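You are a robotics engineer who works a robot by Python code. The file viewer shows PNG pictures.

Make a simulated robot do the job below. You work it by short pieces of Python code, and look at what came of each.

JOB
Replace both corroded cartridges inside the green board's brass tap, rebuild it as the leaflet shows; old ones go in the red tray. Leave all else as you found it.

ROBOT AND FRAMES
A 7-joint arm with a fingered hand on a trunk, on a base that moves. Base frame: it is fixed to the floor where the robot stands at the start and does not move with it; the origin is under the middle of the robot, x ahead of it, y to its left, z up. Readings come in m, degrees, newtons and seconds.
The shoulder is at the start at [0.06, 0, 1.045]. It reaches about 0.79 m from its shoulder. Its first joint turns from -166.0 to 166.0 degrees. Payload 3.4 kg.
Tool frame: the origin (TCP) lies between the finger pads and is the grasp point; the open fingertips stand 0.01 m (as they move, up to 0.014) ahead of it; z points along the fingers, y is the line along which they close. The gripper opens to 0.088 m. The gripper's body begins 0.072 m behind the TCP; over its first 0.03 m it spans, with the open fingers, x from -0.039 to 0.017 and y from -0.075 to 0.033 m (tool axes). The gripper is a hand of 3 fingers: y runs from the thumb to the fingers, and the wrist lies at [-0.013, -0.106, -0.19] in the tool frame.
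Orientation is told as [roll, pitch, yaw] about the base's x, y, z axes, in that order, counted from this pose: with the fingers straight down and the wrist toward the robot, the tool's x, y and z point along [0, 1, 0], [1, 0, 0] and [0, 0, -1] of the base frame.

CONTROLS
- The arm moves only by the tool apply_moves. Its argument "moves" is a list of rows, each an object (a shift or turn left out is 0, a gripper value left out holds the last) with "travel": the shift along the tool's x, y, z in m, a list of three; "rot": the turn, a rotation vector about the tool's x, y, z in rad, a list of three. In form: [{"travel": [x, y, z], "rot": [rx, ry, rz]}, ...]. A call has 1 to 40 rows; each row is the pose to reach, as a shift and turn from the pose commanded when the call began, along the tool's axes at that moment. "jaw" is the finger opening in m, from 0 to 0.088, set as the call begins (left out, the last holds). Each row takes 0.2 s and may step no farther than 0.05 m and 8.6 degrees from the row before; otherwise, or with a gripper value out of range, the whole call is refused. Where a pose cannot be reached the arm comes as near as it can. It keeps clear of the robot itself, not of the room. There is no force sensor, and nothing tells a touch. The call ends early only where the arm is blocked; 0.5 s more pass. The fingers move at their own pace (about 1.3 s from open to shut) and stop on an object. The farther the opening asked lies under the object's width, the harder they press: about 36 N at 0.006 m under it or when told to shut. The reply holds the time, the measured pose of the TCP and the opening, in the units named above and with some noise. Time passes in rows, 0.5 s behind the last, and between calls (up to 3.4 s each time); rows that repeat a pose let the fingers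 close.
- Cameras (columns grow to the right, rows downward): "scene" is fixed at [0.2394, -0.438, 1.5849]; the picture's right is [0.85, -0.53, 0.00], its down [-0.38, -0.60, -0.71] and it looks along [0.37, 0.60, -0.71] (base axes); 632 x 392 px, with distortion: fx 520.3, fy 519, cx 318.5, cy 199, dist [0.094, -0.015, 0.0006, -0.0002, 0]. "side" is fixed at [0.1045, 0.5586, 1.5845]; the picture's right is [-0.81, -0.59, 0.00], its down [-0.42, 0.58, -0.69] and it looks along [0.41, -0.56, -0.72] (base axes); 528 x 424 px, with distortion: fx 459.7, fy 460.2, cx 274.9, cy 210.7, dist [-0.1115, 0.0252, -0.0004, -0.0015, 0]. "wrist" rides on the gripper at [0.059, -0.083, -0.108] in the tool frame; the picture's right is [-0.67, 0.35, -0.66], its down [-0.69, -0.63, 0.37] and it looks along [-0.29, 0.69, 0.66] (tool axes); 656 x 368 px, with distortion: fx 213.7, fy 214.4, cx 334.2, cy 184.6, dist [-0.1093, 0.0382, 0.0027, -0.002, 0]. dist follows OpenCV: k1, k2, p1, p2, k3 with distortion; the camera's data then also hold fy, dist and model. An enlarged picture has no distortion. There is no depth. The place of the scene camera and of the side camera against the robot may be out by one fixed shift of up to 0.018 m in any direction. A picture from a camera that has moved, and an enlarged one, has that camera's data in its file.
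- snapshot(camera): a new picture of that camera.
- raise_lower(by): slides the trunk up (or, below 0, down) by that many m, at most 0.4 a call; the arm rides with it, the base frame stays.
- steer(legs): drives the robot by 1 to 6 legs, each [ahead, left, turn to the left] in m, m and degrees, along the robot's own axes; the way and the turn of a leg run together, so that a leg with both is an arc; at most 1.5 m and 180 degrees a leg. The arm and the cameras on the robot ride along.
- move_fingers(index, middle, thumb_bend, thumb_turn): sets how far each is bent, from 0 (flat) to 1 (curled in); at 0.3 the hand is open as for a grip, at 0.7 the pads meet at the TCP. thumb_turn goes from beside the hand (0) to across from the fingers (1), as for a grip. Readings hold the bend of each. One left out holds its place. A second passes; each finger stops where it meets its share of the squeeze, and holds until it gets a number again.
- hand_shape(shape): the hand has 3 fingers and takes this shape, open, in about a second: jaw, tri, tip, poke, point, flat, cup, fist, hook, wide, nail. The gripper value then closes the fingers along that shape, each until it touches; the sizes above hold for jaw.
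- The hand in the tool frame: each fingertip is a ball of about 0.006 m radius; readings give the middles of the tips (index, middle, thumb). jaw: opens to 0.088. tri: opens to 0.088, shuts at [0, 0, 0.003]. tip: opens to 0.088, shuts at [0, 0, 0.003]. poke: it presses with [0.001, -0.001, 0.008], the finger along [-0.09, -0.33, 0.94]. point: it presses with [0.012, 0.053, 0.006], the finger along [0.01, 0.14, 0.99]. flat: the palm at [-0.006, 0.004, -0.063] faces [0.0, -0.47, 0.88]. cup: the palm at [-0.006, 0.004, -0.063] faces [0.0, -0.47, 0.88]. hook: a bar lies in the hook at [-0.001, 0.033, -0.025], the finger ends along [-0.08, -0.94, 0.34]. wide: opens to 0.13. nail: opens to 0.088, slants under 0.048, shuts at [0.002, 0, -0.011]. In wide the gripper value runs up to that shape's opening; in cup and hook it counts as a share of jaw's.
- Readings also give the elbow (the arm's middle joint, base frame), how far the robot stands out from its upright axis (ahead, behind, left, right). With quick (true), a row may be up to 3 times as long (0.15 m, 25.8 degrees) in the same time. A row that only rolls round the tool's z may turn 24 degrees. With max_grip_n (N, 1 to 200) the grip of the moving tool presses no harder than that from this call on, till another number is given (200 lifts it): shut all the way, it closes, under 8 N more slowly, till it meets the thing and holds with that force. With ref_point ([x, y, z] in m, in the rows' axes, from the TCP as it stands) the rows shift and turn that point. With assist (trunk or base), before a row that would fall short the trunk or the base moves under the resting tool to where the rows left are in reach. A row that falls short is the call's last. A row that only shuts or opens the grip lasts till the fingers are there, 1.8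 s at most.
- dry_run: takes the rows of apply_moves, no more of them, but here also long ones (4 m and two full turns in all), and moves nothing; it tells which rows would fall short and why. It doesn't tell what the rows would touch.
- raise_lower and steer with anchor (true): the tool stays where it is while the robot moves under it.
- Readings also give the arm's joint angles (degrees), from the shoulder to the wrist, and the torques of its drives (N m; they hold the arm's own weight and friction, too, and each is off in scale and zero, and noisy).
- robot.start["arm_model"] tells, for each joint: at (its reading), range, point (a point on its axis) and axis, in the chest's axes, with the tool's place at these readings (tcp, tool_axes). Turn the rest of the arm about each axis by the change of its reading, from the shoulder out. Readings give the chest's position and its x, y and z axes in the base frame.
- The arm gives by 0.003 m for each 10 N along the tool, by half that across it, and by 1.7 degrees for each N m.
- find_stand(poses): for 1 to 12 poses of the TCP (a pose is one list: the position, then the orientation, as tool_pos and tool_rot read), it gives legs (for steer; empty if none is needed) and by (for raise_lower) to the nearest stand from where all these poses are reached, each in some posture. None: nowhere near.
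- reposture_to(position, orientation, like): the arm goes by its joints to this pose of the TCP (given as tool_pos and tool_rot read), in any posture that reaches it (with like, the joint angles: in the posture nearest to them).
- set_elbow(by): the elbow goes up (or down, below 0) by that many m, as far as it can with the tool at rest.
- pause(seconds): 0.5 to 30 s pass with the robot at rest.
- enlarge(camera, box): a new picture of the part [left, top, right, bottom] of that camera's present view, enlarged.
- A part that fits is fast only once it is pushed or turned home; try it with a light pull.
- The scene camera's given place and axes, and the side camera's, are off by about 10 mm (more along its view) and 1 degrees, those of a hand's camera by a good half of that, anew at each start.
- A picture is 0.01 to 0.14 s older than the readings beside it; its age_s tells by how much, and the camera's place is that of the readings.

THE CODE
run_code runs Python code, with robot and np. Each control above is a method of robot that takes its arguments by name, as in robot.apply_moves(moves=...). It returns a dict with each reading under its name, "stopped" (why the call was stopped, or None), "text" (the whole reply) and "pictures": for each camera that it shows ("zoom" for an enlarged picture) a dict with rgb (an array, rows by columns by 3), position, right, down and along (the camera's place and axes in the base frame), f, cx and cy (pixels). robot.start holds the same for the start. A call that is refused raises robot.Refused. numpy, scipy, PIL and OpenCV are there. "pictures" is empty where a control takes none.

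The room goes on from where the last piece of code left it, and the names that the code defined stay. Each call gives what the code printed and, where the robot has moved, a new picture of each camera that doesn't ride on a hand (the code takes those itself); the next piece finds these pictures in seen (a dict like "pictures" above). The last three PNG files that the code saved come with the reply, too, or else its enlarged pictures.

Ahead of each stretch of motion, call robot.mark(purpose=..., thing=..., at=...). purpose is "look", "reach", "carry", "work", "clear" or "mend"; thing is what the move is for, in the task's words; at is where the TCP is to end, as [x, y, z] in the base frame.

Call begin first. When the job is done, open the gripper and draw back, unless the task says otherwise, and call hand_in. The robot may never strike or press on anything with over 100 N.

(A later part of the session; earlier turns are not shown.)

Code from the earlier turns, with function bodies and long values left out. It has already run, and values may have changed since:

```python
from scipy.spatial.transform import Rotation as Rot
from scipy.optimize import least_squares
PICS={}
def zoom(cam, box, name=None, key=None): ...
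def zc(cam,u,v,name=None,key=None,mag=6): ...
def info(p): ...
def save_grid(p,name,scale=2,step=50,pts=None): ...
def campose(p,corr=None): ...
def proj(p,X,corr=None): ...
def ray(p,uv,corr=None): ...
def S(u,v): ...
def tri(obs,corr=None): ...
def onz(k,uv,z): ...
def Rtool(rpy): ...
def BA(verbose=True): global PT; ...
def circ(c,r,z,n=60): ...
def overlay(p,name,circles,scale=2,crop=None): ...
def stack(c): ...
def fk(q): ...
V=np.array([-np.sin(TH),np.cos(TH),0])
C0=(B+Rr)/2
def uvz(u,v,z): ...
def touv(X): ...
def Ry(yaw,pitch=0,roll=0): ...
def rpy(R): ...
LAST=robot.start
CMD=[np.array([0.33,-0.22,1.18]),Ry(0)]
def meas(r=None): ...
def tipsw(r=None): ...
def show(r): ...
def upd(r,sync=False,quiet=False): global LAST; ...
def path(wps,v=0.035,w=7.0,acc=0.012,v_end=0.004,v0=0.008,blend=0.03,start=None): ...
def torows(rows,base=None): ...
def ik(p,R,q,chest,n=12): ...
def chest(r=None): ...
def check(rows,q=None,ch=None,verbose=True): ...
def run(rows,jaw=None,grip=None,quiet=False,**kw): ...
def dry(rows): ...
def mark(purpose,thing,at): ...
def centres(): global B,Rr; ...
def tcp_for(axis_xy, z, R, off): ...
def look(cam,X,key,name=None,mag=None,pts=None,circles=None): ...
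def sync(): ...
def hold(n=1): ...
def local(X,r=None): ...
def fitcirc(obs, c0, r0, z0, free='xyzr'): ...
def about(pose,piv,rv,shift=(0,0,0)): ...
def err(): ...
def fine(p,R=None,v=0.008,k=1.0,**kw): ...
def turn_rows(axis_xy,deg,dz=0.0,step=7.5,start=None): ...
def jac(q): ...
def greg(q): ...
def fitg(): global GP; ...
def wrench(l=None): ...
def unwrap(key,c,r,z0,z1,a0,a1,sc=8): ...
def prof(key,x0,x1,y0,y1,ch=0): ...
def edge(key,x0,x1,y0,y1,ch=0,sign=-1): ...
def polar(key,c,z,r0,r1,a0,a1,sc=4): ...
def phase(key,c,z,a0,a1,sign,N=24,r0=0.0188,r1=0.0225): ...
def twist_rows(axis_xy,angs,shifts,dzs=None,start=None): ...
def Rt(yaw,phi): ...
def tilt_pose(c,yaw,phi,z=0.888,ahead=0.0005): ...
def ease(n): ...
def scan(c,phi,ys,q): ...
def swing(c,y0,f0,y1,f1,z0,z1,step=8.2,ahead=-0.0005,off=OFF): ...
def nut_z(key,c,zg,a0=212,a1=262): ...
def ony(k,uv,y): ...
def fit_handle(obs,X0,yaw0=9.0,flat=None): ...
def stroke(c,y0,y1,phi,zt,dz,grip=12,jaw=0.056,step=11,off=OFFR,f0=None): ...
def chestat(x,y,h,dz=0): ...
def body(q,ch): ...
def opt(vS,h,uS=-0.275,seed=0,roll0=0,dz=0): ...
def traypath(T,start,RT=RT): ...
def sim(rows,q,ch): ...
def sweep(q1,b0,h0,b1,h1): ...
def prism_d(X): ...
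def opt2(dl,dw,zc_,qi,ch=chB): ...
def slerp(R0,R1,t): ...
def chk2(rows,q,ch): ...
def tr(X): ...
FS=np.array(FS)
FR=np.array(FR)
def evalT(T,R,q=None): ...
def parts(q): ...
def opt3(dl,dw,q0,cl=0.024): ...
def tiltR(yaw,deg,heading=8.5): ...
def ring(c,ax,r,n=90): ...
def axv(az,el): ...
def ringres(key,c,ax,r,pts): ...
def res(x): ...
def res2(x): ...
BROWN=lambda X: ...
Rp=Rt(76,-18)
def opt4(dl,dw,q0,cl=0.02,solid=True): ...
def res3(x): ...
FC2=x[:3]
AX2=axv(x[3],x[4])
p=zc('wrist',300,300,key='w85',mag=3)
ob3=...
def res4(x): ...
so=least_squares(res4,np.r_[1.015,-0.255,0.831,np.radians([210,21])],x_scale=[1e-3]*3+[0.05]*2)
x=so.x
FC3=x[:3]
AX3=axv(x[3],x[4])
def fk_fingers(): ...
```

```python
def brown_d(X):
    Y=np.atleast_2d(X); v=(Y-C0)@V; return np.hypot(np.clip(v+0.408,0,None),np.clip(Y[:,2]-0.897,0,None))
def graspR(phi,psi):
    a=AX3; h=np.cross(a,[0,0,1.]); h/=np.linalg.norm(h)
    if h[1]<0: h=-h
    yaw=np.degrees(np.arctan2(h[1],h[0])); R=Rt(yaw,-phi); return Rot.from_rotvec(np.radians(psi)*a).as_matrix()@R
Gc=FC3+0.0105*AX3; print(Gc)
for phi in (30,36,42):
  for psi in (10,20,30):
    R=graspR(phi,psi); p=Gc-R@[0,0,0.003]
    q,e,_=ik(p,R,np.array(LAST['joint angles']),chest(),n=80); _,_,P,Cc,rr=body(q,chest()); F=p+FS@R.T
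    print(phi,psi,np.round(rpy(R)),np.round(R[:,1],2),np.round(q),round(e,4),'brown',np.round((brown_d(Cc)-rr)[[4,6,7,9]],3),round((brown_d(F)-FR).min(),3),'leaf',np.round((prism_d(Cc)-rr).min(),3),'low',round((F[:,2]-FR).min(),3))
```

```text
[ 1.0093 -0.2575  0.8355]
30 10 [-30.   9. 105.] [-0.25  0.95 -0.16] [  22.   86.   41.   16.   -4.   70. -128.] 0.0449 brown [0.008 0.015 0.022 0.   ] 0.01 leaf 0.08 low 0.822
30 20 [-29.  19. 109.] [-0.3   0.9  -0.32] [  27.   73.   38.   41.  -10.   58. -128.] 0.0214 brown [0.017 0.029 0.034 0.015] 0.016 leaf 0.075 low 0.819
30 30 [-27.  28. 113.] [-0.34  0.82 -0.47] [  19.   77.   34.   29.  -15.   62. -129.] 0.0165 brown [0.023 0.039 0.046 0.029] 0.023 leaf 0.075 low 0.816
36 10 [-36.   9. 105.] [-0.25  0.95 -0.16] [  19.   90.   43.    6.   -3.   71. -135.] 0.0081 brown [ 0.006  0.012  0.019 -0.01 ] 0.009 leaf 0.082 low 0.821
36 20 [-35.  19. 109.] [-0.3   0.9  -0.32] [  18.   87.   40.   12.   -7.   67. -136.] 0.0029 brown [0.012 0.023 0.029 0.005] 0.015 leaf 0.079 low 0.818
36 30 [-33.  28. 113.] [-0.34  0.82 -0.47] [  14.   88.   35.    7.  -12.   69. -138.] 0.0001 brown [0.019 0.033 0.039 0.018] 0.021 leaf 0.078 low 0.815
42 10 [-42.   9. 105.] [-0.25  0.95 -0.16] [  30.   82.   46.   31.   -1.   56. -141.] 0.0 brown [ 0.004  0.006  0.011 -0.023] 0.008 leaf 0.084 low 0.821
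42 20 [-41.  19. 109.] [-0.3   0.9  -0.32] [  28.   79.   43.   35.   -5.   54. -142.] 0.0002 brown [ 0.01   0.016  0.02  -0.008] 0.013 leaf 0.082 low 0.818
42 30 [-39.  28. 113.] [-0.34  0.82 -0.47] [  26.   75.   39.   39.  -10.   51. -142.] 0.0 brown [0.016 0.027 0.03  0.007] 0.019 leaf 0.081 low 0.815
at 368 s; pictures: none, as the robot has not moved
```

```python
def graspR(phi,psi,dy=0):
    a=AX3; yaw=np.degrees(np.arctan2(a[1],a[0]))%360-90+dy; R=Rt(yaw,-phi)
    f=np.array([np.cos(np.radians(yaw+90)),np.sin(np.radians(yaw+90)),0]); return Rot.from_rotvec(np.radians(psi)*f).as_matrix()@R
for dy in (0,-10,-18):
 for phi in (26,32,38):
  for psi in (12,22):
    R=graspR(phi,psi,dy); p=Gc-R@[0,0,0.003]
    q,e,_=ik(p,R,np.array(LAST['joint angles']),chest(),n=80); _,_,P,Cc,rr=body(q,chest()); F=p+FS@R.T
    Wd=np.linalg.norm(p+R@[-0.013,-0.106,-0.19]-P[1])
    print(dy,phi,psi,'off-square',round(np.degrees(np.arcsin(R[:,1]@AX3))),'W',round(Wd,3),np.round(q),'brown',np.round((brown_d(Cc)-rr)[[4,6,7,9]],3),round((brown_d(F)-FR).min(),3),'low',round((F[:,2]-FR).min(),3))
```

```text
0 26 12 off-square -4 W 0.599 [   6.  103.   38.    2.   -7.   88. -124.] brown [0.122 0.114 0.075 0.032] 0.013 low 0.821
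0 26 22 off-square -8 W 0.59 [  19.   78.   33.   27.  -12.   62. -118.] brown [0.02  0.038 0.045 0.027] 0.021 low 0.818
0 32 12 off-square -4 W 0.582 [  17.   89.   40.    6.   -5.   70. -127.] brown [0.011 0.021 0.027 0.002] 0.013 low 0.821
0 32 22 off-square -8 W 0.573 [  19.   80.   34.   24.   -9.   59. -124.] brown [0.02  0.034 0.039 0.015] 0.02 low 0.817
0 38 12 off-square -4 W 0.567 [  28.   80.   42.   33.   -3.   54. -133.] brown [ 0.009  0.016  0.02  -0.011] 0.012 low 0.82
0 38 22 off-square -8 W 0.557 [  26.   73.   37.   43.   -8.   46. -129.] brown [0.018 0.03  0.032 0.002] 0.019 low 0.817
-10 26 12 off-square -13 W 0.585 [  22.   78.   35.   29.   -5.   58. -111.] brown [0.017 0.03  0.035 0.013] 0.016 low 0.821
-10 26 22 off-square -17 W 0.583 [  16.   80.   30.   22.  -11.   60. -107.] brown [0.026 0.043 0.049 0.027] 0.024 low 0.818
-10 32 12 off-square -13 W 0.567 [  24.   78.   37.   33.   -4.   51. -117.] brown [0.015 0.026 0.03  0.002] 0.016 low 0.821
-10 32 22 off-square -17 W 0.564 [  20.   74.   31.   36.  -10.   48. -111.] brown [0.025 0.041 0.044 0.015] 0.024 low 0.817
-10 38 12 off-square -13 W 0.551 [  30.   73.   40.   47.   -3.   40. -122.] brown [ 0.015  0.023  0.023 -0.011] 0.016 low 0.82
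-10 38 22 off-square -17 W 0.548 [  25.   69.   33.   50.   -9.   37. -116.] brown [0.024 0.038 0.038 0.003] 0.023 low 0.817
-18 26 12 off-square -21 W 0.576 [  16.   85.   32.   14.   -5.   61. -103.] brown [0.019 0.032 0.038 0.015] 0.02 low 0.821
-18 26 22 off-square -24 W 0.579 [ 12.  84.  26.  13. -11.  61. -99.] brown [0.03  0.047 0.053 0.033] 0.026 low 0.818
-18 32 12 off-square -21 W 0.558 [  25.   73.   34.   42.   -5.   42. -107.] brown [0.02  0.031 0.034 0.004] 0.02 low 0.821
-18 32 22 off-square -24 W 0.56 [  19.   71.   27.   40.  -11.   44. -100.] brown [0.03  0.046 0.049 0.022] 0.026 low 0.817
-18 38 12 off-square -21 W 0.541 [  30.   69.   37.   54.   -4.   32. -112.] brown [ 0.021  0.03   0.028 -0.009] 0.02 low 0.82
-18 38 22 off-square -24 W 0.543 [  22.   66.   28.   53.  -10.   33. -104.] brown [0.03  0.045 0.045 0.01 ] 0.026 low 0.817
at 368 s; pictures: none, as the robot has not moved
```

```python
Rp=graspR(35,25,0); Gc=FC3+0.0115*AX3; pg=Gc-Rp@[0,0,0.003]
q0=np.array(LAST['joint angles']); hv=pg-0.03*Rp[:,2]+[0,0,0.022]
rows=path([(CMD[0]+[-0.005,0,0.03],slerp(CMD[1],Rp,0.3)),(hv,Rp)],v=0.025); chk2(rows,q0,chest()); print(rpy(Rp),hv)
dry(rows+path([(pg,Rp)],v=0.01,start=rows[-1]))
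mark('mend','old blue side cartridge (slipped out)',pg)
r=run(rows)
r=robot.hand_shape(shape='tip'); upd(r)
p=robot.snapshot(camera='wrist')['pictures']['wrist']; p['cam']='wrist'; PICS['w86f']=p; save_grid(p,'z1.png')
p=look('wrist',FC3,'w86','z2.png',mag=4,circles=[ring(FC3,AX3,0.0157,24),ring(FC3+0.0204*AX3,AX3,0.0088,16)])
```

```text
prism (0.038, 1, 3) q [  27.   63.   36.   53.  -11.   47. -121.] e 0.0001
[-35.      25.     101.1597] [ 0.9876 -0.2502  0.8823]
dry: every row is in reach
fingertips at the last pose, as now bent (base frame): [[1.004, -0.258, 0.833], [1.014, -0.251, 0.841], [1.009, -0.259, 0.839]]
t 370.2 stop None pos [ 0.9877 -0.2493  0.8825] rot [-35.0, 25.0, 101.2] err mm [0.1 0.9 0.2] w 0.0001
  tips [[0.0053, 0.0009, 0.0021], [-0.0091, 0.0021, 0.0013], [-0.0015, -0.0034, 0.0019]] q [26.2, 63.0, 35.3, 51.8, -10.7, 47.0, -120.3] tq [0.6, -14.63, 2.54, -4.41, 0.09, -0.36, -0.02] elbow [0.5928, -0.3334, 1.1381]
t 371.1 stop None pos [ 0.9877 -0.2494  0.8826] rot [-35.0, 25.0, 101.2] err mm [0.1 0.8 0.3] w 0.0797
  tips [[-0.0001, 0.0455, 0.0026], [-0.0071, -0.0036, -0.039], [-0.0002, -0.0445, 0.0027]] q [26.2, 63.0, 35.3, 51.8, -10.7, 47.0, -120.3] tq [0.22, -14.17, 2.51, -4.55, 0.14, -0.28, 0.02] elbow [0.5928, -0.3334, 1.1381]
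at 371 s; pictures: scene, side, z1.png, z2.png
```

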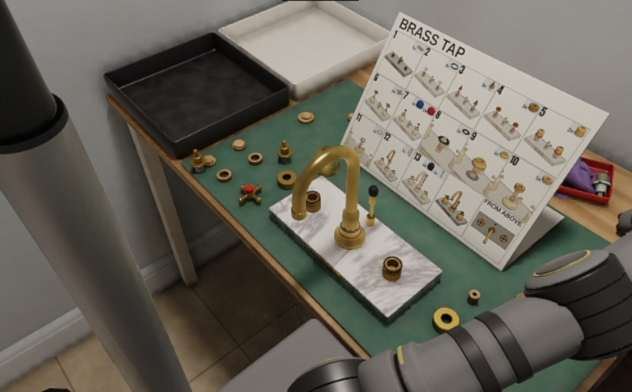

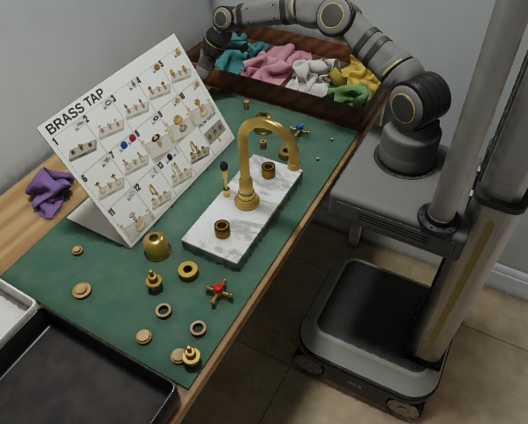

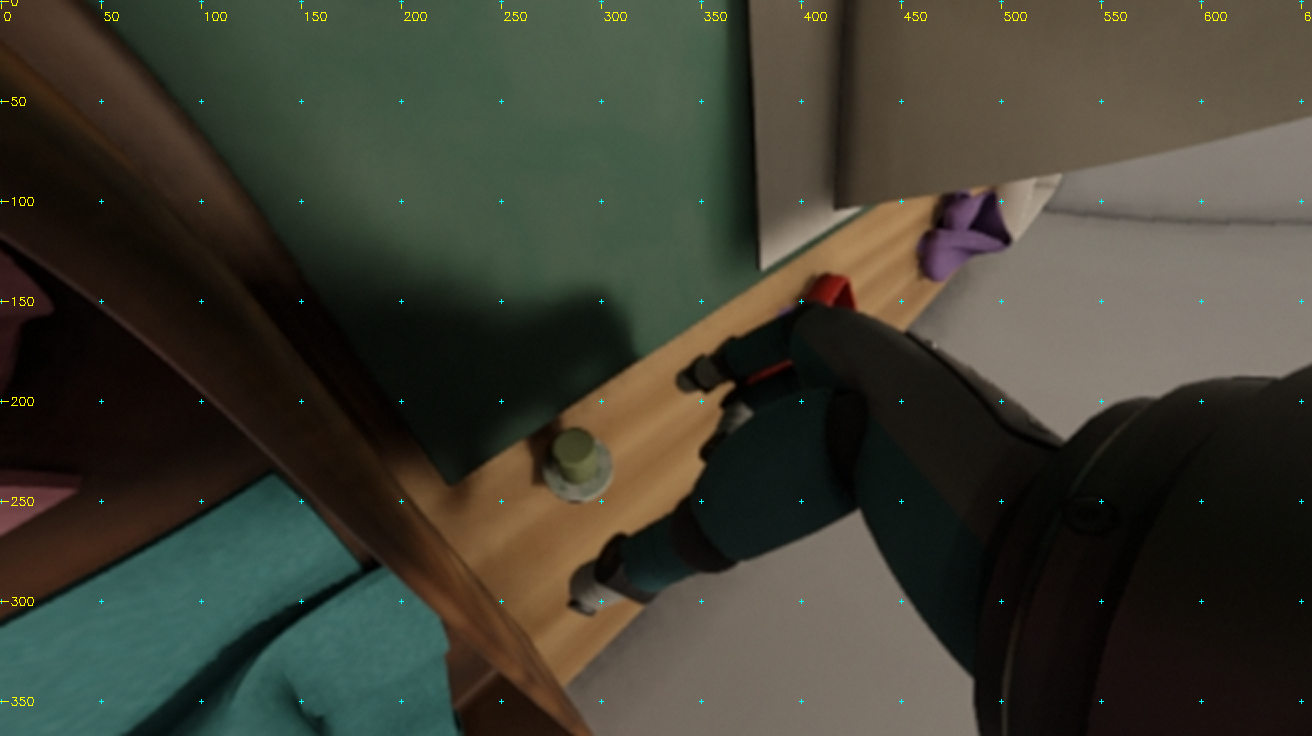

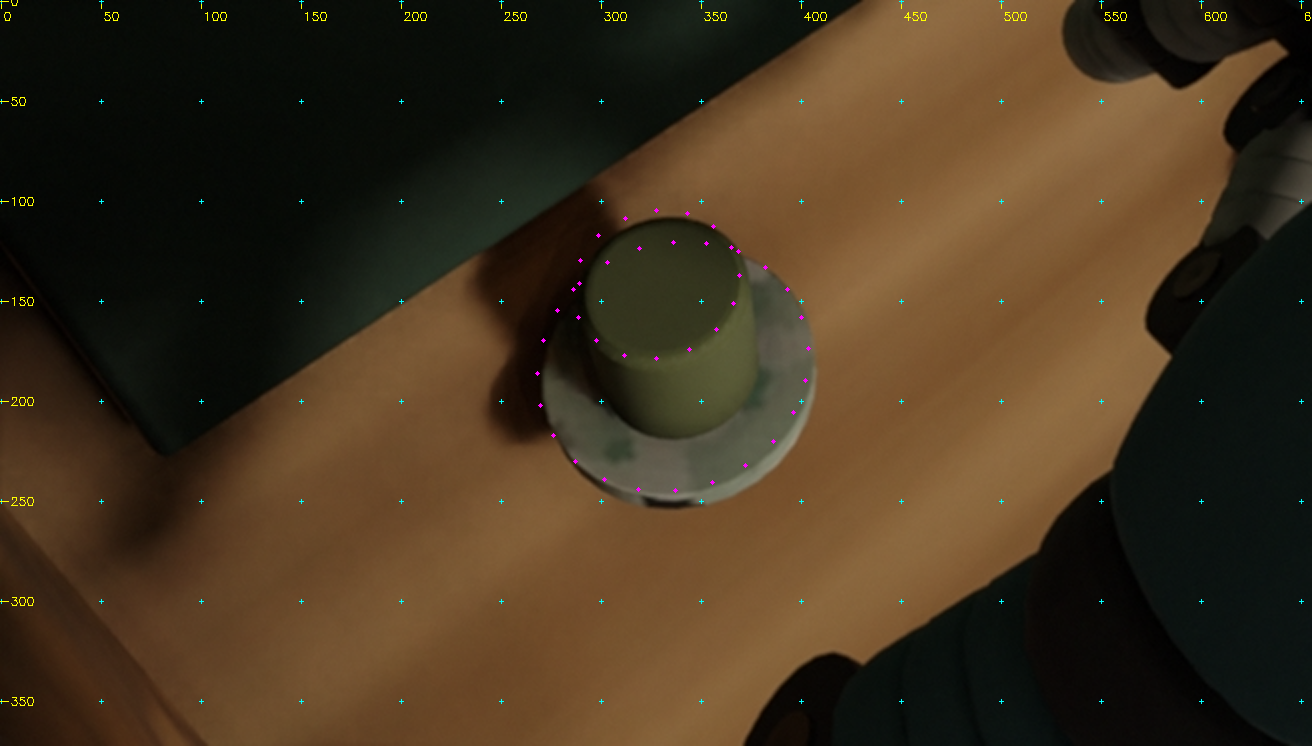

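```python
ob4=ob3+[('w86',0,0.0157,[(790,290),(810,335),(810,385),(785,440),(735,480),(680,493),(620,485),(570,452),(545,400),(548,345)]),
         ('w86',0.0204,0.0088,[(675,217),(715,230),(740,265),(735,310),(700,345),(655,358),(610,345),(587,305),(597,260),(630,228)])]
def res5(x):
    ax=axv(x[3],x[4]); return np.concatenate([ringres(k,x[:3]+s*ax,ax,r_,pts) for k,s,r_,pts in ob4])
so=least_squares(res5,np.r_[FC3,np.radians([191,21])],x_scale=[1e-3]*3+[0.05]*2); x=so.x; print(x[:3],np.degrees(x[3:]),np.round(so.fun,1))
FC3=x[:3]; AX3=axv(x[3],x[4]); Gc=FC3+0.0115*AX3; pg=Gc-Rp@[0,0,0.003]; print(pg,touv(pg+Rp@[0.066,-0.098,-0.124]))
w0=wrench()
r=run(path([(pg-0.008*Rp[:,2]+[0,0,0.012],Rp),(pg-err()+[0,0,-0.0005],Rp)],v=0.009,v0=0.003,v_end=0.002),jaw=0.032)
T_=tipsw(); print(w0,wrench(),'along',(T_-FC3)@AX3,'z',T_[:,2],'pinch mid rel',local(Gc))
p=look('wrist',FC3,'w87','z2.png',mag=4,circles=[ring(FC3,AX3,0.0157,24),ring(FC3+0.0204*AX3,AX3,0.0088,16)],pts=T_)
```

```text
[ 1.0194 -0.2554  0.8318] [190.9265  20.6843] [ -1.7  -2.7  -2.7  -5.7  -4.1  -0.2   2.9   2.6   1.2   1.    1.6  -0.2  -1.1  -3.3  -1.8   1.3   4.5   5.5   4.6   2.9   2.7   1.7   1.1   2.    4.2   3.9
   0.3  -1.7  -2.3  -2.9  -2.   -4.1  -2.2  -0.6  -0.   -1.7  -2.   -3.7  -9.2 -10.3  -7.2]
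[ 1.007  -0.2567  0.8381] [ 0.2594 -0.4194  0.9373]
t 373.2 stop None pos [ 1.0079 -0.2578  0.8384] rot [-35.2, 25.1, 101.1] err mm [ 1.  -0.3  1. ] w 0.0306
  tips [[-0.0004, 0.0208, 0.0025], [-0.008, -0.0032, -0.0395], [0.0, -0.0229, 0.0027]] q [22.5, 74.3, 34.5, 37.8, -11.3, 49.2, -123.9] tq [0.67, -13.08, 1.85, -3.9, 0.09, 0.06, 0.01] elbow [0.6081, -0.3245, 1.0881]
[ 0.4  -0.02  0.72  0.1   0.    0.04] [ 0.71 -0.97 -1.44  0.34  0.14  0.24] along [0.008  0.0408 0.0145] z [0.8279 0.8732 0.8461] pinch mid rel [0.0004 0.0012 0.0024]
at 373 s; pictures: scene, side, z2.png
```

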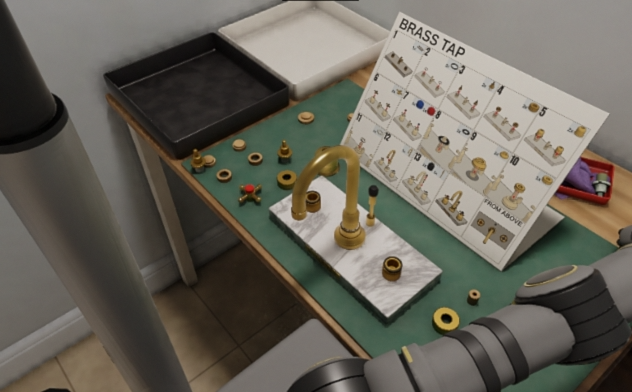

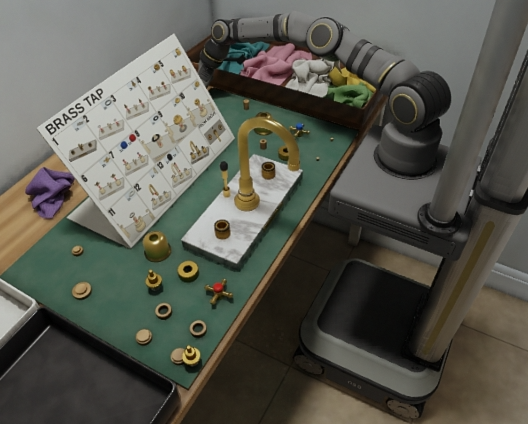

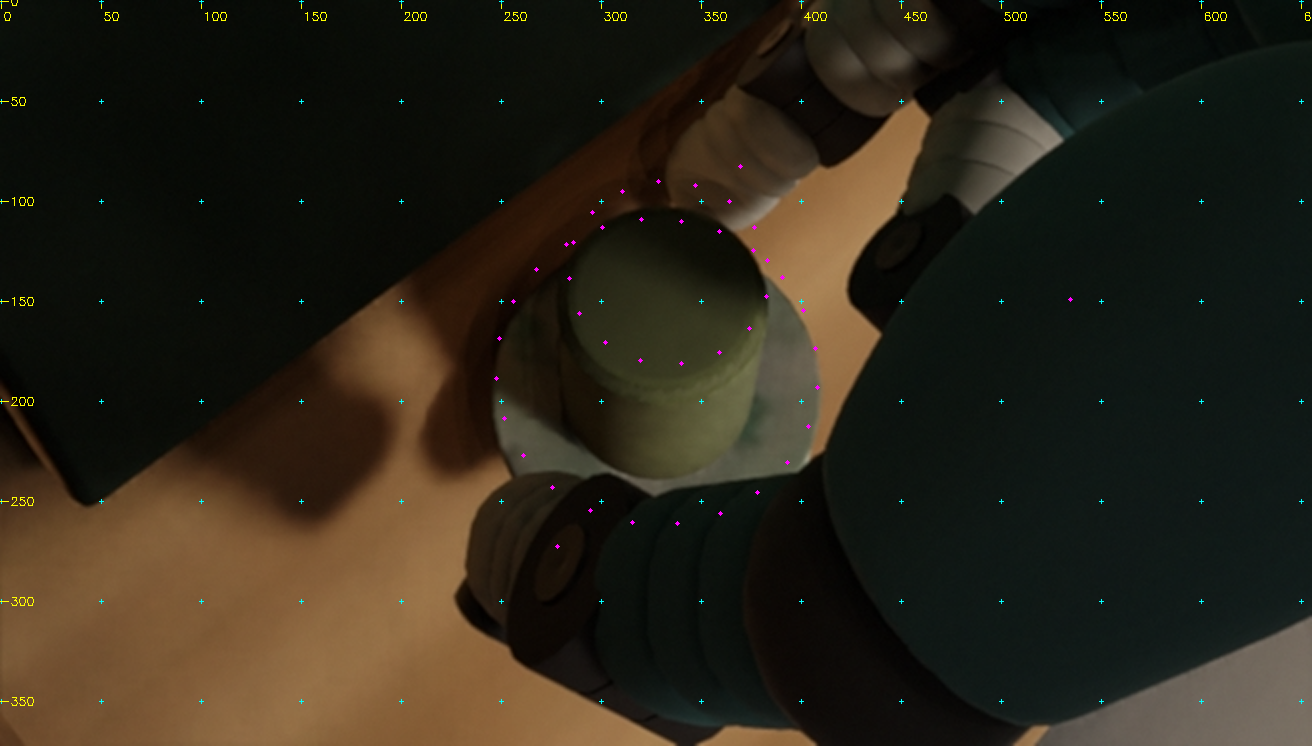

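```python
r=run(hold(5),jaw=0.0,grip=9); print(wrench())
p=look('wrist',FC3,'w88a','z1.png',mag=4)
if LAST['grip_width']>0.009:
    r=run(path([(CMD[0]+[0,0,0.012],Rp)],v=0.005,v0=0.002,v_end=0.003)); print(wrench())
    p=look('wrist',FC3+[0,0,0.012],'w88','z2.png',mag=4)
```

```text
t 375.3 stop None pos [ 1.0074 -0.2564  0.8366] rot [-35.0, 25.1, 101.2] err mm [ 0.5  1.1 -0.8] w 0.0108
  tips [[0.0004, 0.0123, 0.0027], [-0.0077, -0.0024, -0.0477], [-0.0003, -0.0123, 0.0023]] q [22.5, 74.4, 34.5, 37.7, -11.3, 49.2, -124.0] tq [0.26, -15.27, 2.28, -4.47, 0.2, -0.29, 0.0] elbow [0.6081, -0.3245, 1.0881]
[-0.33  0.09  1.21  0.12 -0.14  0.04]
t 376.5 stop None pos [ 1.0071 -0.2574  0.8496] rot [-35.0, 25.2, 101.1] err mm [0.2 0.1 0.2] w 0.0049
  tips [[0.001, 0.0064, 0.0034], [-0.0089, -0.0032, -0.0418], [0.0001, -0.0073, 0.0012]] q [22.7, 72.8, 34.6, 38.2, -11.2, 50.1, -123.5] tq [-0.45, -14.56, 2.1, -4.59, 0.14, -0.19, 0.07] elbow [0.609, -0.323, 1.094]
[ 2.34  0.61  0.71 -0.06  0.46 -0.01]
at 377 s; pictures: scene, side, z1.png, z2.png
```

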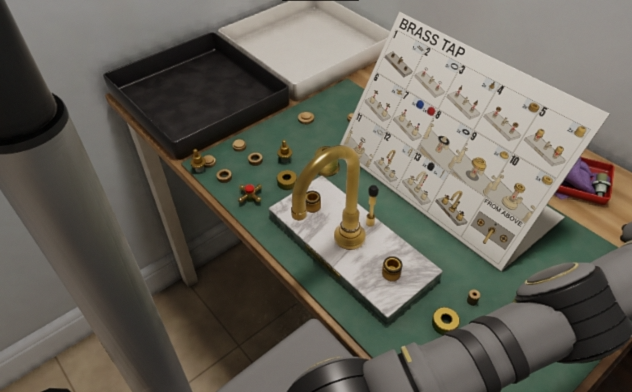

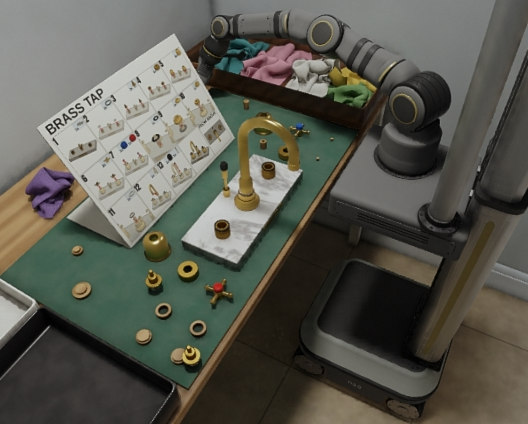

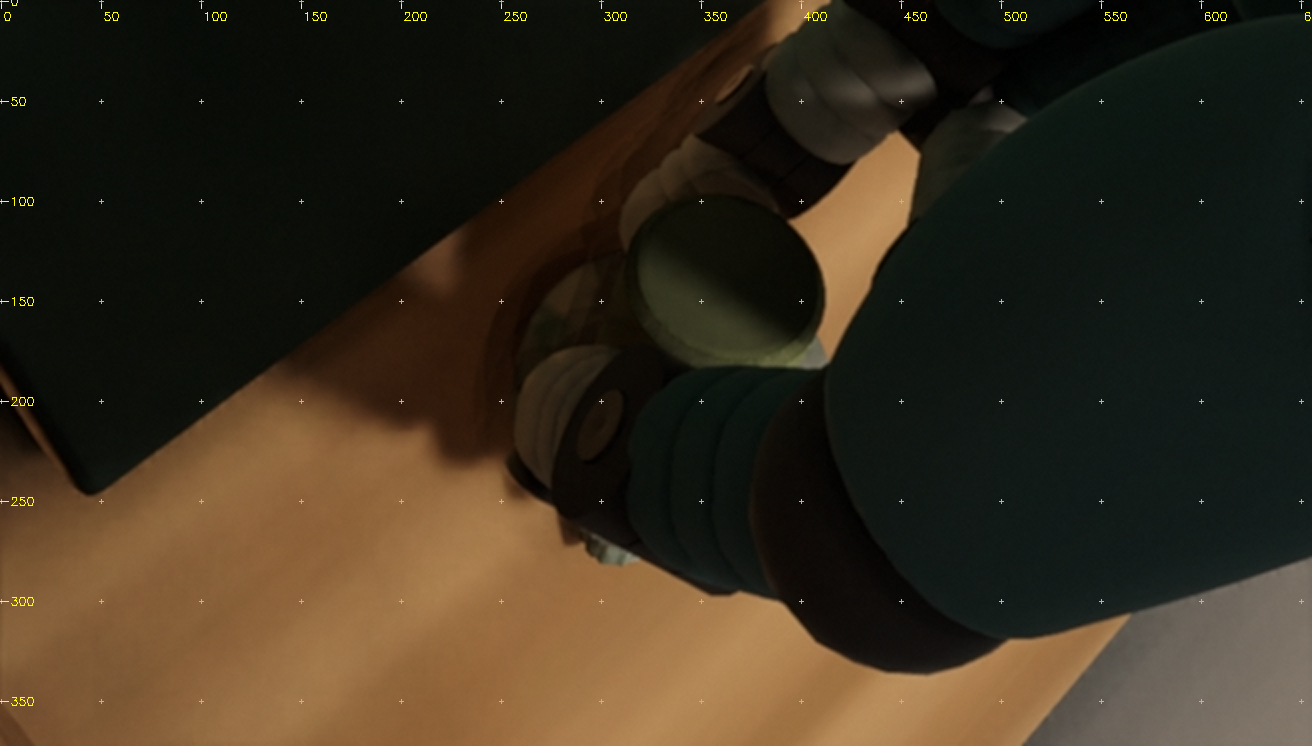

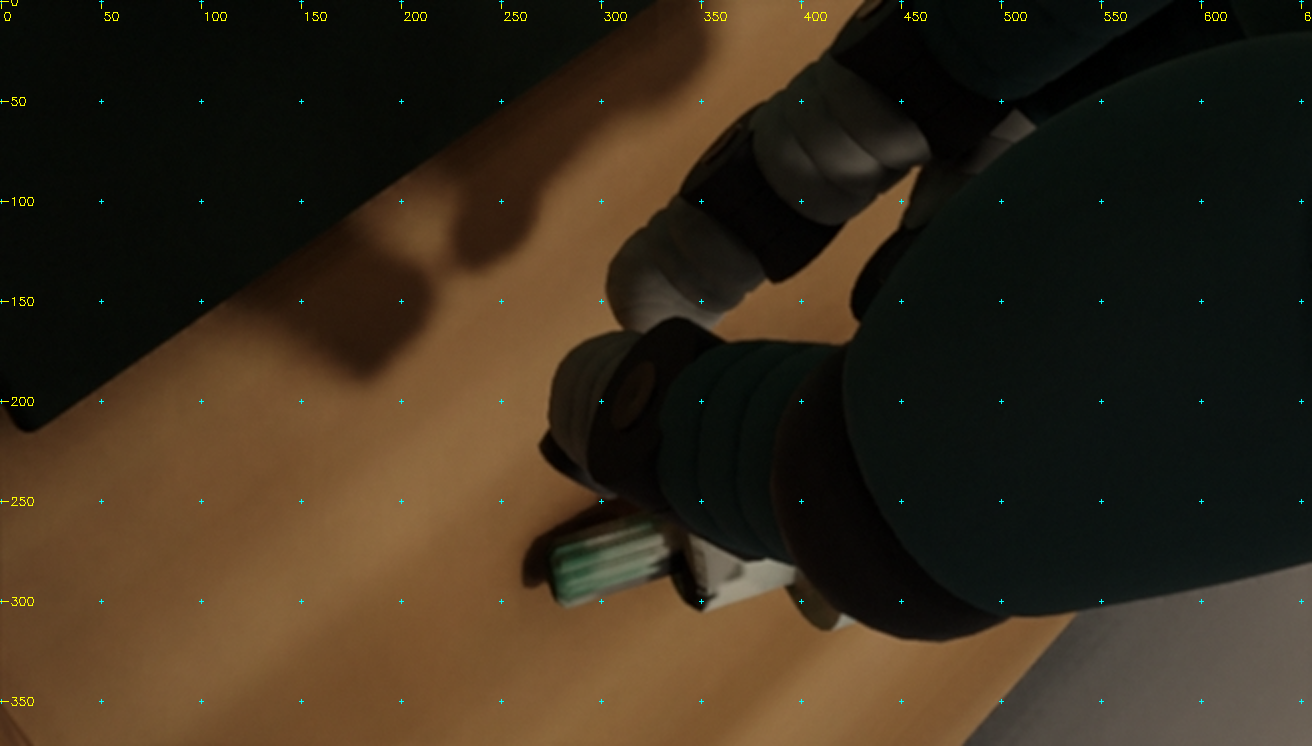

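```python
p=robot.snapshot(camera='wrist')['pictures']['wrist']; p['cam']='wrist'; PICS['w89f']=p; save_grid(p,'z1.png')
p=zc('wrist',345,270,key='w89',mag=4); save_grid(p,'z2.png')
X=onz('w88',S(560,575),0.8205); print('stem tip',X,touv(X)); X2=onz('w88',S(700,555),0.827); print(X2,touv(X2))
```

```text
stem tip [ 1.0711 -0.2548  0.8205] [ 0.4452 -0.3593  0.8205]
[ 1.0768 -0.2376  0.827 ] [ 0.4534 -0.3431  0.827 ]
at 377 s; pictures: z1.png, z2.png
```

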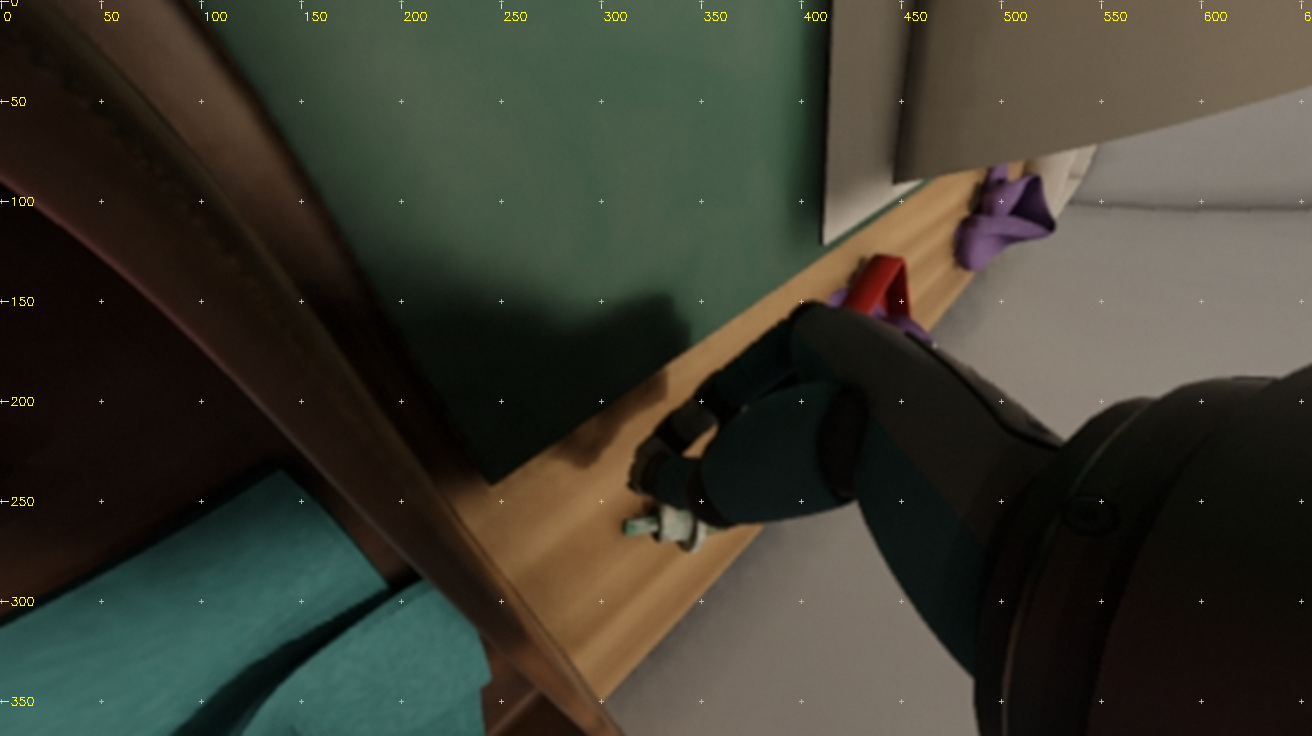

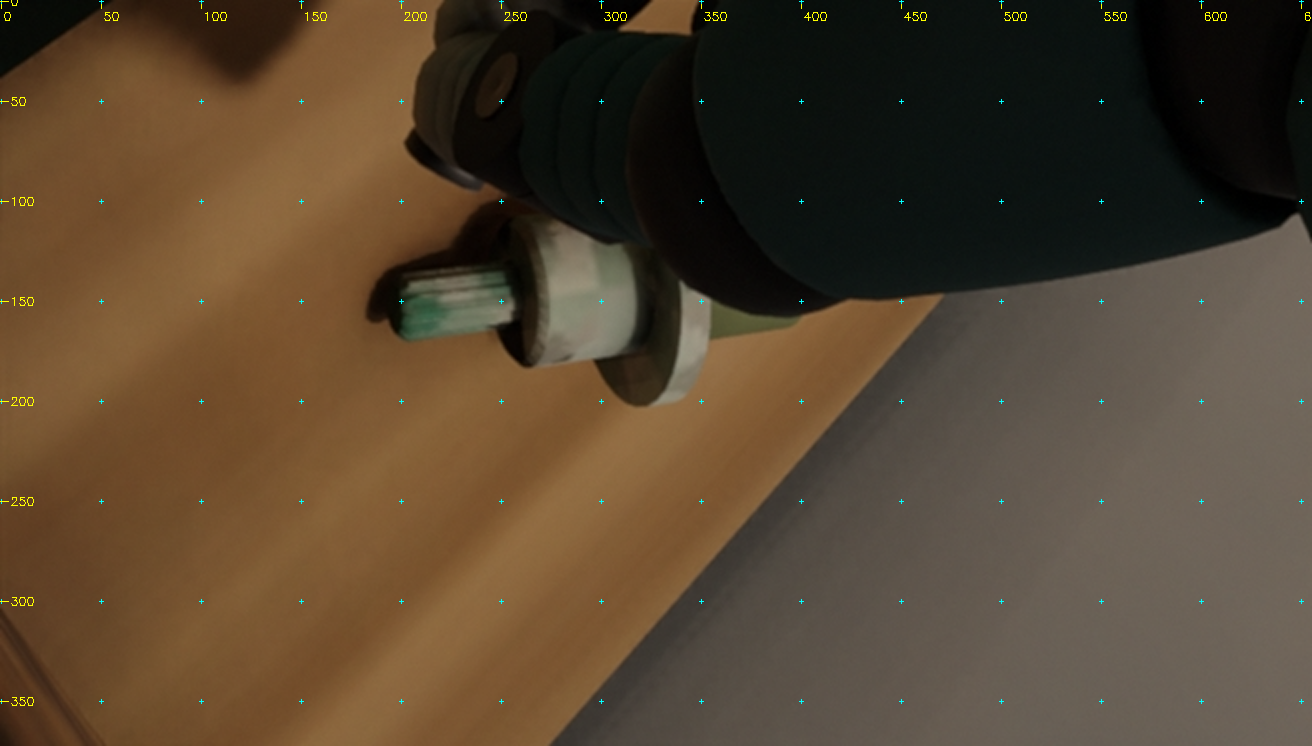

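```python
TZ=0.817
ob5=[('w89',-0.0035,0.0157,[(640,406),(668,385),(681,330),(680,290),(597,362),(615,392)]),
     ('w89',0,0.0157,[(680,400),(703,370),(711,310)]),
     ('w89',-0.0175,0.009,[(530,367),(548,330),(540,270),(520,228),(500,330)]),
     ('w89',-0.0345,0.0035,[(407,340),(390,300),(402,272)])]
def fitcart(ob,x0,tz=True):
    def res(x):
        ax=axv(x[3],x[4]); r1=np.concatenate([ringres(k,x[:3]+s*ax,ax,r_,pts) for k,s,r_,pts in ob])
        return np.r_[r1,(x[2]-0.0035*np.sin(x[4])-0.0157*np.cos(x[4])-0.816)*(3e3 if tz else 0),(x[4]-np.radians(21))*(200 if tz else 0)]
    so=least_squares(res,x0,x_scale=[1e-3]*3+[0.05]*2); x=so.x; print(np.round(x[:3],4),np.round(np.degrees(x[3:]),1),np.round(so.fun,1),touv(x[:3])); return x
x=fitcart(ob5,np.r_[1.083,-0.226,0.832,np.radians([68,21])]); FC4=x[:3]; AX4=axv(x[3],x[4]); az=np.degrees(x[3])
def gR(lam,pit,dy=0):
    yaw=az-90+dy; return Rt(yaw,lam)@Rot.from_rotvec(np.radians([-pit,0,0])).as_matrix()
Gc=FC4-0.00175*AX4
for dy in (0,8):
 for lam in (21,30,38):
  for pit in (6,12,18):
    R=gR(lam,pit,dy); p=Gc-R@[-0.001,0,0.0]
    q,e,_=ik(p,R,np.array([8,80,20,35,10,50,0.]),chest(),n=80); _,_,P,Cc,rr=body(q,chest())
    Wd=np.linalg.norm(p+R@[-0.013,-0.106,-0.19]-P[1])
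    print(dy,lam,pit,np.round(R[:,2],2),'y.ax',round(R[:,1]@AX4,2),'z.ax',round(R[:,2]@AX4,2),'W',round(Wd,3),np.round(q),'brown',np.round((brown_d(Cc)-rr).min(),3),'leaf',np.round((prism_d(Cc)-rr).min(),3),(prism_d(Cc)-rr).argmin())
```

```text
[ 1.081  -0.2261  0.8344] [72.6 21.4] [ 1.9 -0.7 -1.5 -1.2  2.9  2.2 -2.5 -6.7 -6.6  0.5  6.   9.8  7.1 -6.1 -1.3 -1.8 -9.6  7.4  1.6] [ 0.4593 -0.3323  0.8344]
0 21 6 [ 0.21  0.31 -0.93] y.ax 0.0 z.ax -0.01 W 0.586 [  1.  83. -25.  24.  35.  29.  17.] brown 0.021 leaf 0.023 9
0 21 12 [ 0.3   0.27 -0.91] y.ax 0.0 z.ax -0.01 W 0.572 [  3.  83. -14.  25.  15.  20.  27.] brown 0.017 leaf 0.025 9
0 21 18 [ 0.4   0.23 -0.89] y.ax 0.0 z.ax -0.01 W 0.561 [ -5.  79. -27.  39.  39.   9.  14.] brown 0.021 leaf 0.013 9
0 30 6 [ 0.25  0.44 -0.86] y.ax -0.02 z.ax 0.15 W 0.58 [ 9. 92. -5.  8. 23. 31. 17.] brown 0.004 leaf 0.046 9
0 30 12 [ 0.34  0.4  -0.85] y.ax -0.03 z.ax 0.15 W 0.567 [ 9. 79.  1. 34. 19. 13. 14.] brown 0.005 leaf 0.038 9
0 30 18 [ 0.44  0.36 -0.82] y.ax -0.05 z.ax 0.14 W 0.556 [ 7. 75. -1. 44. 33.  1.  3.] brown 0.009 leaf 0.026 9
0 38 6 [ 0.28  0.55 -0.78] y.ax -0.03 z.ax 0.28 W 0.577 [13. 91. 16. 14. 16. 26.  9.] brown -0.008 leaf 0.064 9
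0 38 12 [ 0.38  0.51 -0.77] y.ax -0.06 z.ax 0.28 W 0.563 [16. 80. 19. 37. 19.  8.  3.] brown -0.004 leaf 0.052 9
0 38 18 [ 0.47  0.47 -0.75] y.ax -0.09 z.ax 0.27 W 0.553 [18. 77. 23. 46. 20. -4. -0.] brown 0.0 leaf 0.039 9
8 21 6 [ 0.16  0.33 -0.93] y.ax 0.13 z.ax 0.0 W 0.592 [ -3.  76. -24.  41.  57.  26. -13.] brown 0.037 leaf 0.01 9
8 21 12 [ 0.26  0.31 -0.91] y.ax 0.13 z.ax 0.02 W 0.576 [ 9. 89.  5. 14.  8. 26. 11.] brown 0.014 leaf 0.035 9
8 21 18 [ 0.36  0.29 -0.89] y.ax 0.13 z.ax 0.03 W 0.563 [ 8. 78.  2. 37. 16.  8.  6.] brown 0.016 leaf 0.026 9
8 30 6 [ 0.18  0.47 -0.86] y.ax 0.11 z.ax 0.16 W 0.59 [  8.  93. -26.   7.  56.  37.   1.] brown 0.014 leaf 0.039 9
8 30 12 [ 0.29  0.45 -0.85] y.ax 0.1 z.ax 0.17 W 0.575 [13. 88. 17. 19. 13. 22.  2.] brown 0.001 leaf 0.052 9
8 30 18 [ 0.38  0.42 -0.82] y.ax 0.08 z.ax 0.18 W 0.562 [17. 79. 21. 39. 14.  6. -3.] brown 0.004 leaf 0.042 9
8 38 6 [ 0.2   0.59 -0.78] y.ax 0.1 z.ax 0.29 W 0.59 [  8.  82. -15.  30.  72.  31. -22.] brown -0.005 leaf 0.06 9
8 38 12 [ 0.3   0.56 -0.77] y.ax 0.07 z.ax 0.3 W 0.575 [17. 90. 28. 19. 16. 22. -7.] brown -0.014 leaf 0.067 9
8 38 18 [ 0.4   0.53 -0.75] y.ax 0.04 z.ax 0.31 W 0.562 [24. 84. 39. 39.  9.  5. -9.] brown -0.011 leaf 0.056 9
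at 377 s; pictures: none, as the robot has not moved
```

```python
Rp=gR(23,15,0); pg=Gc-Rp@[-0.001,0,0.002]; hv=pg-0.04*Rp[:,2]+[0,0,0.008]
q0=np.array(LAST['joint angles'])
r1=path([(CMD[0]+[-0.005,0,0.05],CMD[1])],v=0.02,v_end=0.01)
rows=path([(np.array([1.03,-0.235,0.915]),slerp(CMD[1],Rp,0.5)),(hv,Rp)],v=0.03,start=r1[-1])
print(sim(r1+rows,q0,chest())[::2]); qh=chk2(r1+rows,q0,chest()); dry(r1+rows+path([(pg,Rp)],v=0.01,start=rows[-1]))
q=q0;m=9
for p,R in r1+rows+path([(pg,Rp)],v=0.01,start=rows[-1]):
    q,e,_=ik(p,R,q,chest()); _,_,P,Cc,rr=body(q,chest()); m=min(m,(brown_d(Cc)-rr).min())
print('brown',m,np.round(q),rpy(Rp))
```

```text
[[  23.   71.   35.   40.  -11.   50. -123.    0.]
 [  24.   67.   35.   42.  -11.   52. -122.    0.]
 [  24.   66.   35.   41.  -10.   53. -119.    0.]
 [  25.   66.   35.   42.   -7.   49. -110.    0.]
 [  26.   66.   35.   44.   -3.   44. -100.    0.]
 [  26.   65.   34.   46.    0.   38.  -89.    0.]
 [  26.   63.   33.   49.    4.   32.  -78.    0.]
 [  25.   62.   30.   52.    7.   26.  -67.    0.]
 [  24.   61.   27.   54.   11.   20.  -55.    0.]
 [  21.   61.   21.   55.   15.   14.  -43.    0.]
 [  16.   61.   14.   55.   20.   10.  -30.    0.]
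 [  10.   62.    2.   54.   27.    8.  -15.    0.]
 [   3.   64.   -9.   52.   32.    9.   -0.    0.]
 [   0.   66.  -15.   51.   35.   10.    7.    0.]]
prism (0.029, 26, 9) q [  0.  66. -15.  51.  35.  10.   7.] e 0.0
dry: every row is in reach
fingertips at the last pose, as now bent (base frame): [[1.085, -0.226, 0.835], [1.06, -0.244, 0.869], [1.078, -0.226, 0.833]]
brown 0.010351954286220506 [ -1.  79. -21.  36.  35.  12.  14.] [ 23.723  -13.7829 -23.3882]
at 377 s; pictures: scene, side
```

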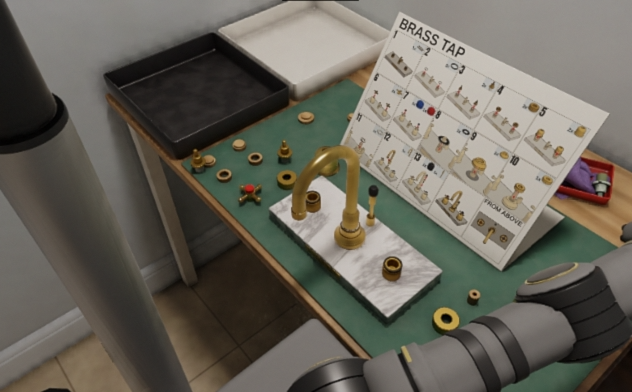

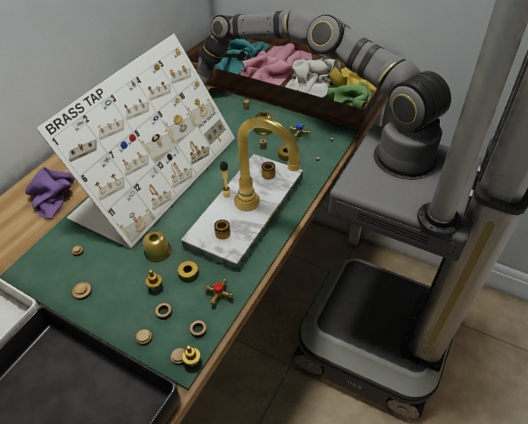

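```python
mark('mend','old blue side cartridge (slipped out)',pg)
rows=path([(CMD[0]+[-0.003,0,0.055],slerp(CMD[1],Rp,0.08)),(np.array([1.035,-0.235,0.915]),slerp(CMD[1],Rp,0.55)),(hv,Rp)],v=0.03,blend=0.015)
chk2(rows,q0,chest())
r=run(rows)
r=robot.hand_shape(shape='jaw'); upd(r)
p=robot.snapshot(camera='wrist')['pictures']['wrist']; p['cam']='wrist'; PICS['w90f']=p; save_grid(p,'z1.png')
def cartc(F,A): return [ring(F,A,0.0157,24),ring(F+0.0204*A,A,0.0088,16),ring(F-0.0175*A,A,0.009,16),ring(F-0.0345*A,A,0.0035,6)]
p=look('wrist',FC4,'w90','z2.png',mag=4,circles=cartc(FC4,AX4))
```

```text
prism (0.029, 22, 9) q [  0.  66. -15.  51.  34.  10.   7.] e 0.0
t 382.3 stop None pos [ 1.0647 -0.2387  0.8799] rot [23.7, -13.9, -23.3] err mm [-1.  -0.1  0.4] w 0.0001
  tips [[0.0008, 0.0035, 0.0034], [-0.0078, -0.0023, -0.0491], [-0.0007, -0.0026, 0.0021]] q [0.1, 65.9, -14.8, 50.6, 33.2, 9.9, 8.1] tq [-0.2, -14.79, -1.35, -5.53, 0.04, -0.52, 0.08] elbow [0.6022, -0.2525, 1.1214]
t 383.2 stop None pos [ 1.0647 -0.2385  0.8798] rot [23.7, -14.1, -23.1] err mm [-1.   0.1  0.3] w 0.0826
  tips [[0.0042, 0.0485, 0.0033], [-0.0098, 0.046, 0.0036], [0.0001, -0.0457, 0.002]] q [0.1, 65.9, -14.9, 50.6, 33.1, 9.9, 8.1] tq [0.2, -15.41, -1.26, -5.25, 0.03, -0.64, 0.03] elbow [0.6022, -0.2525, 1.1214]
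at 383 s; pictures: scene, side, z1.png, z2.png
```

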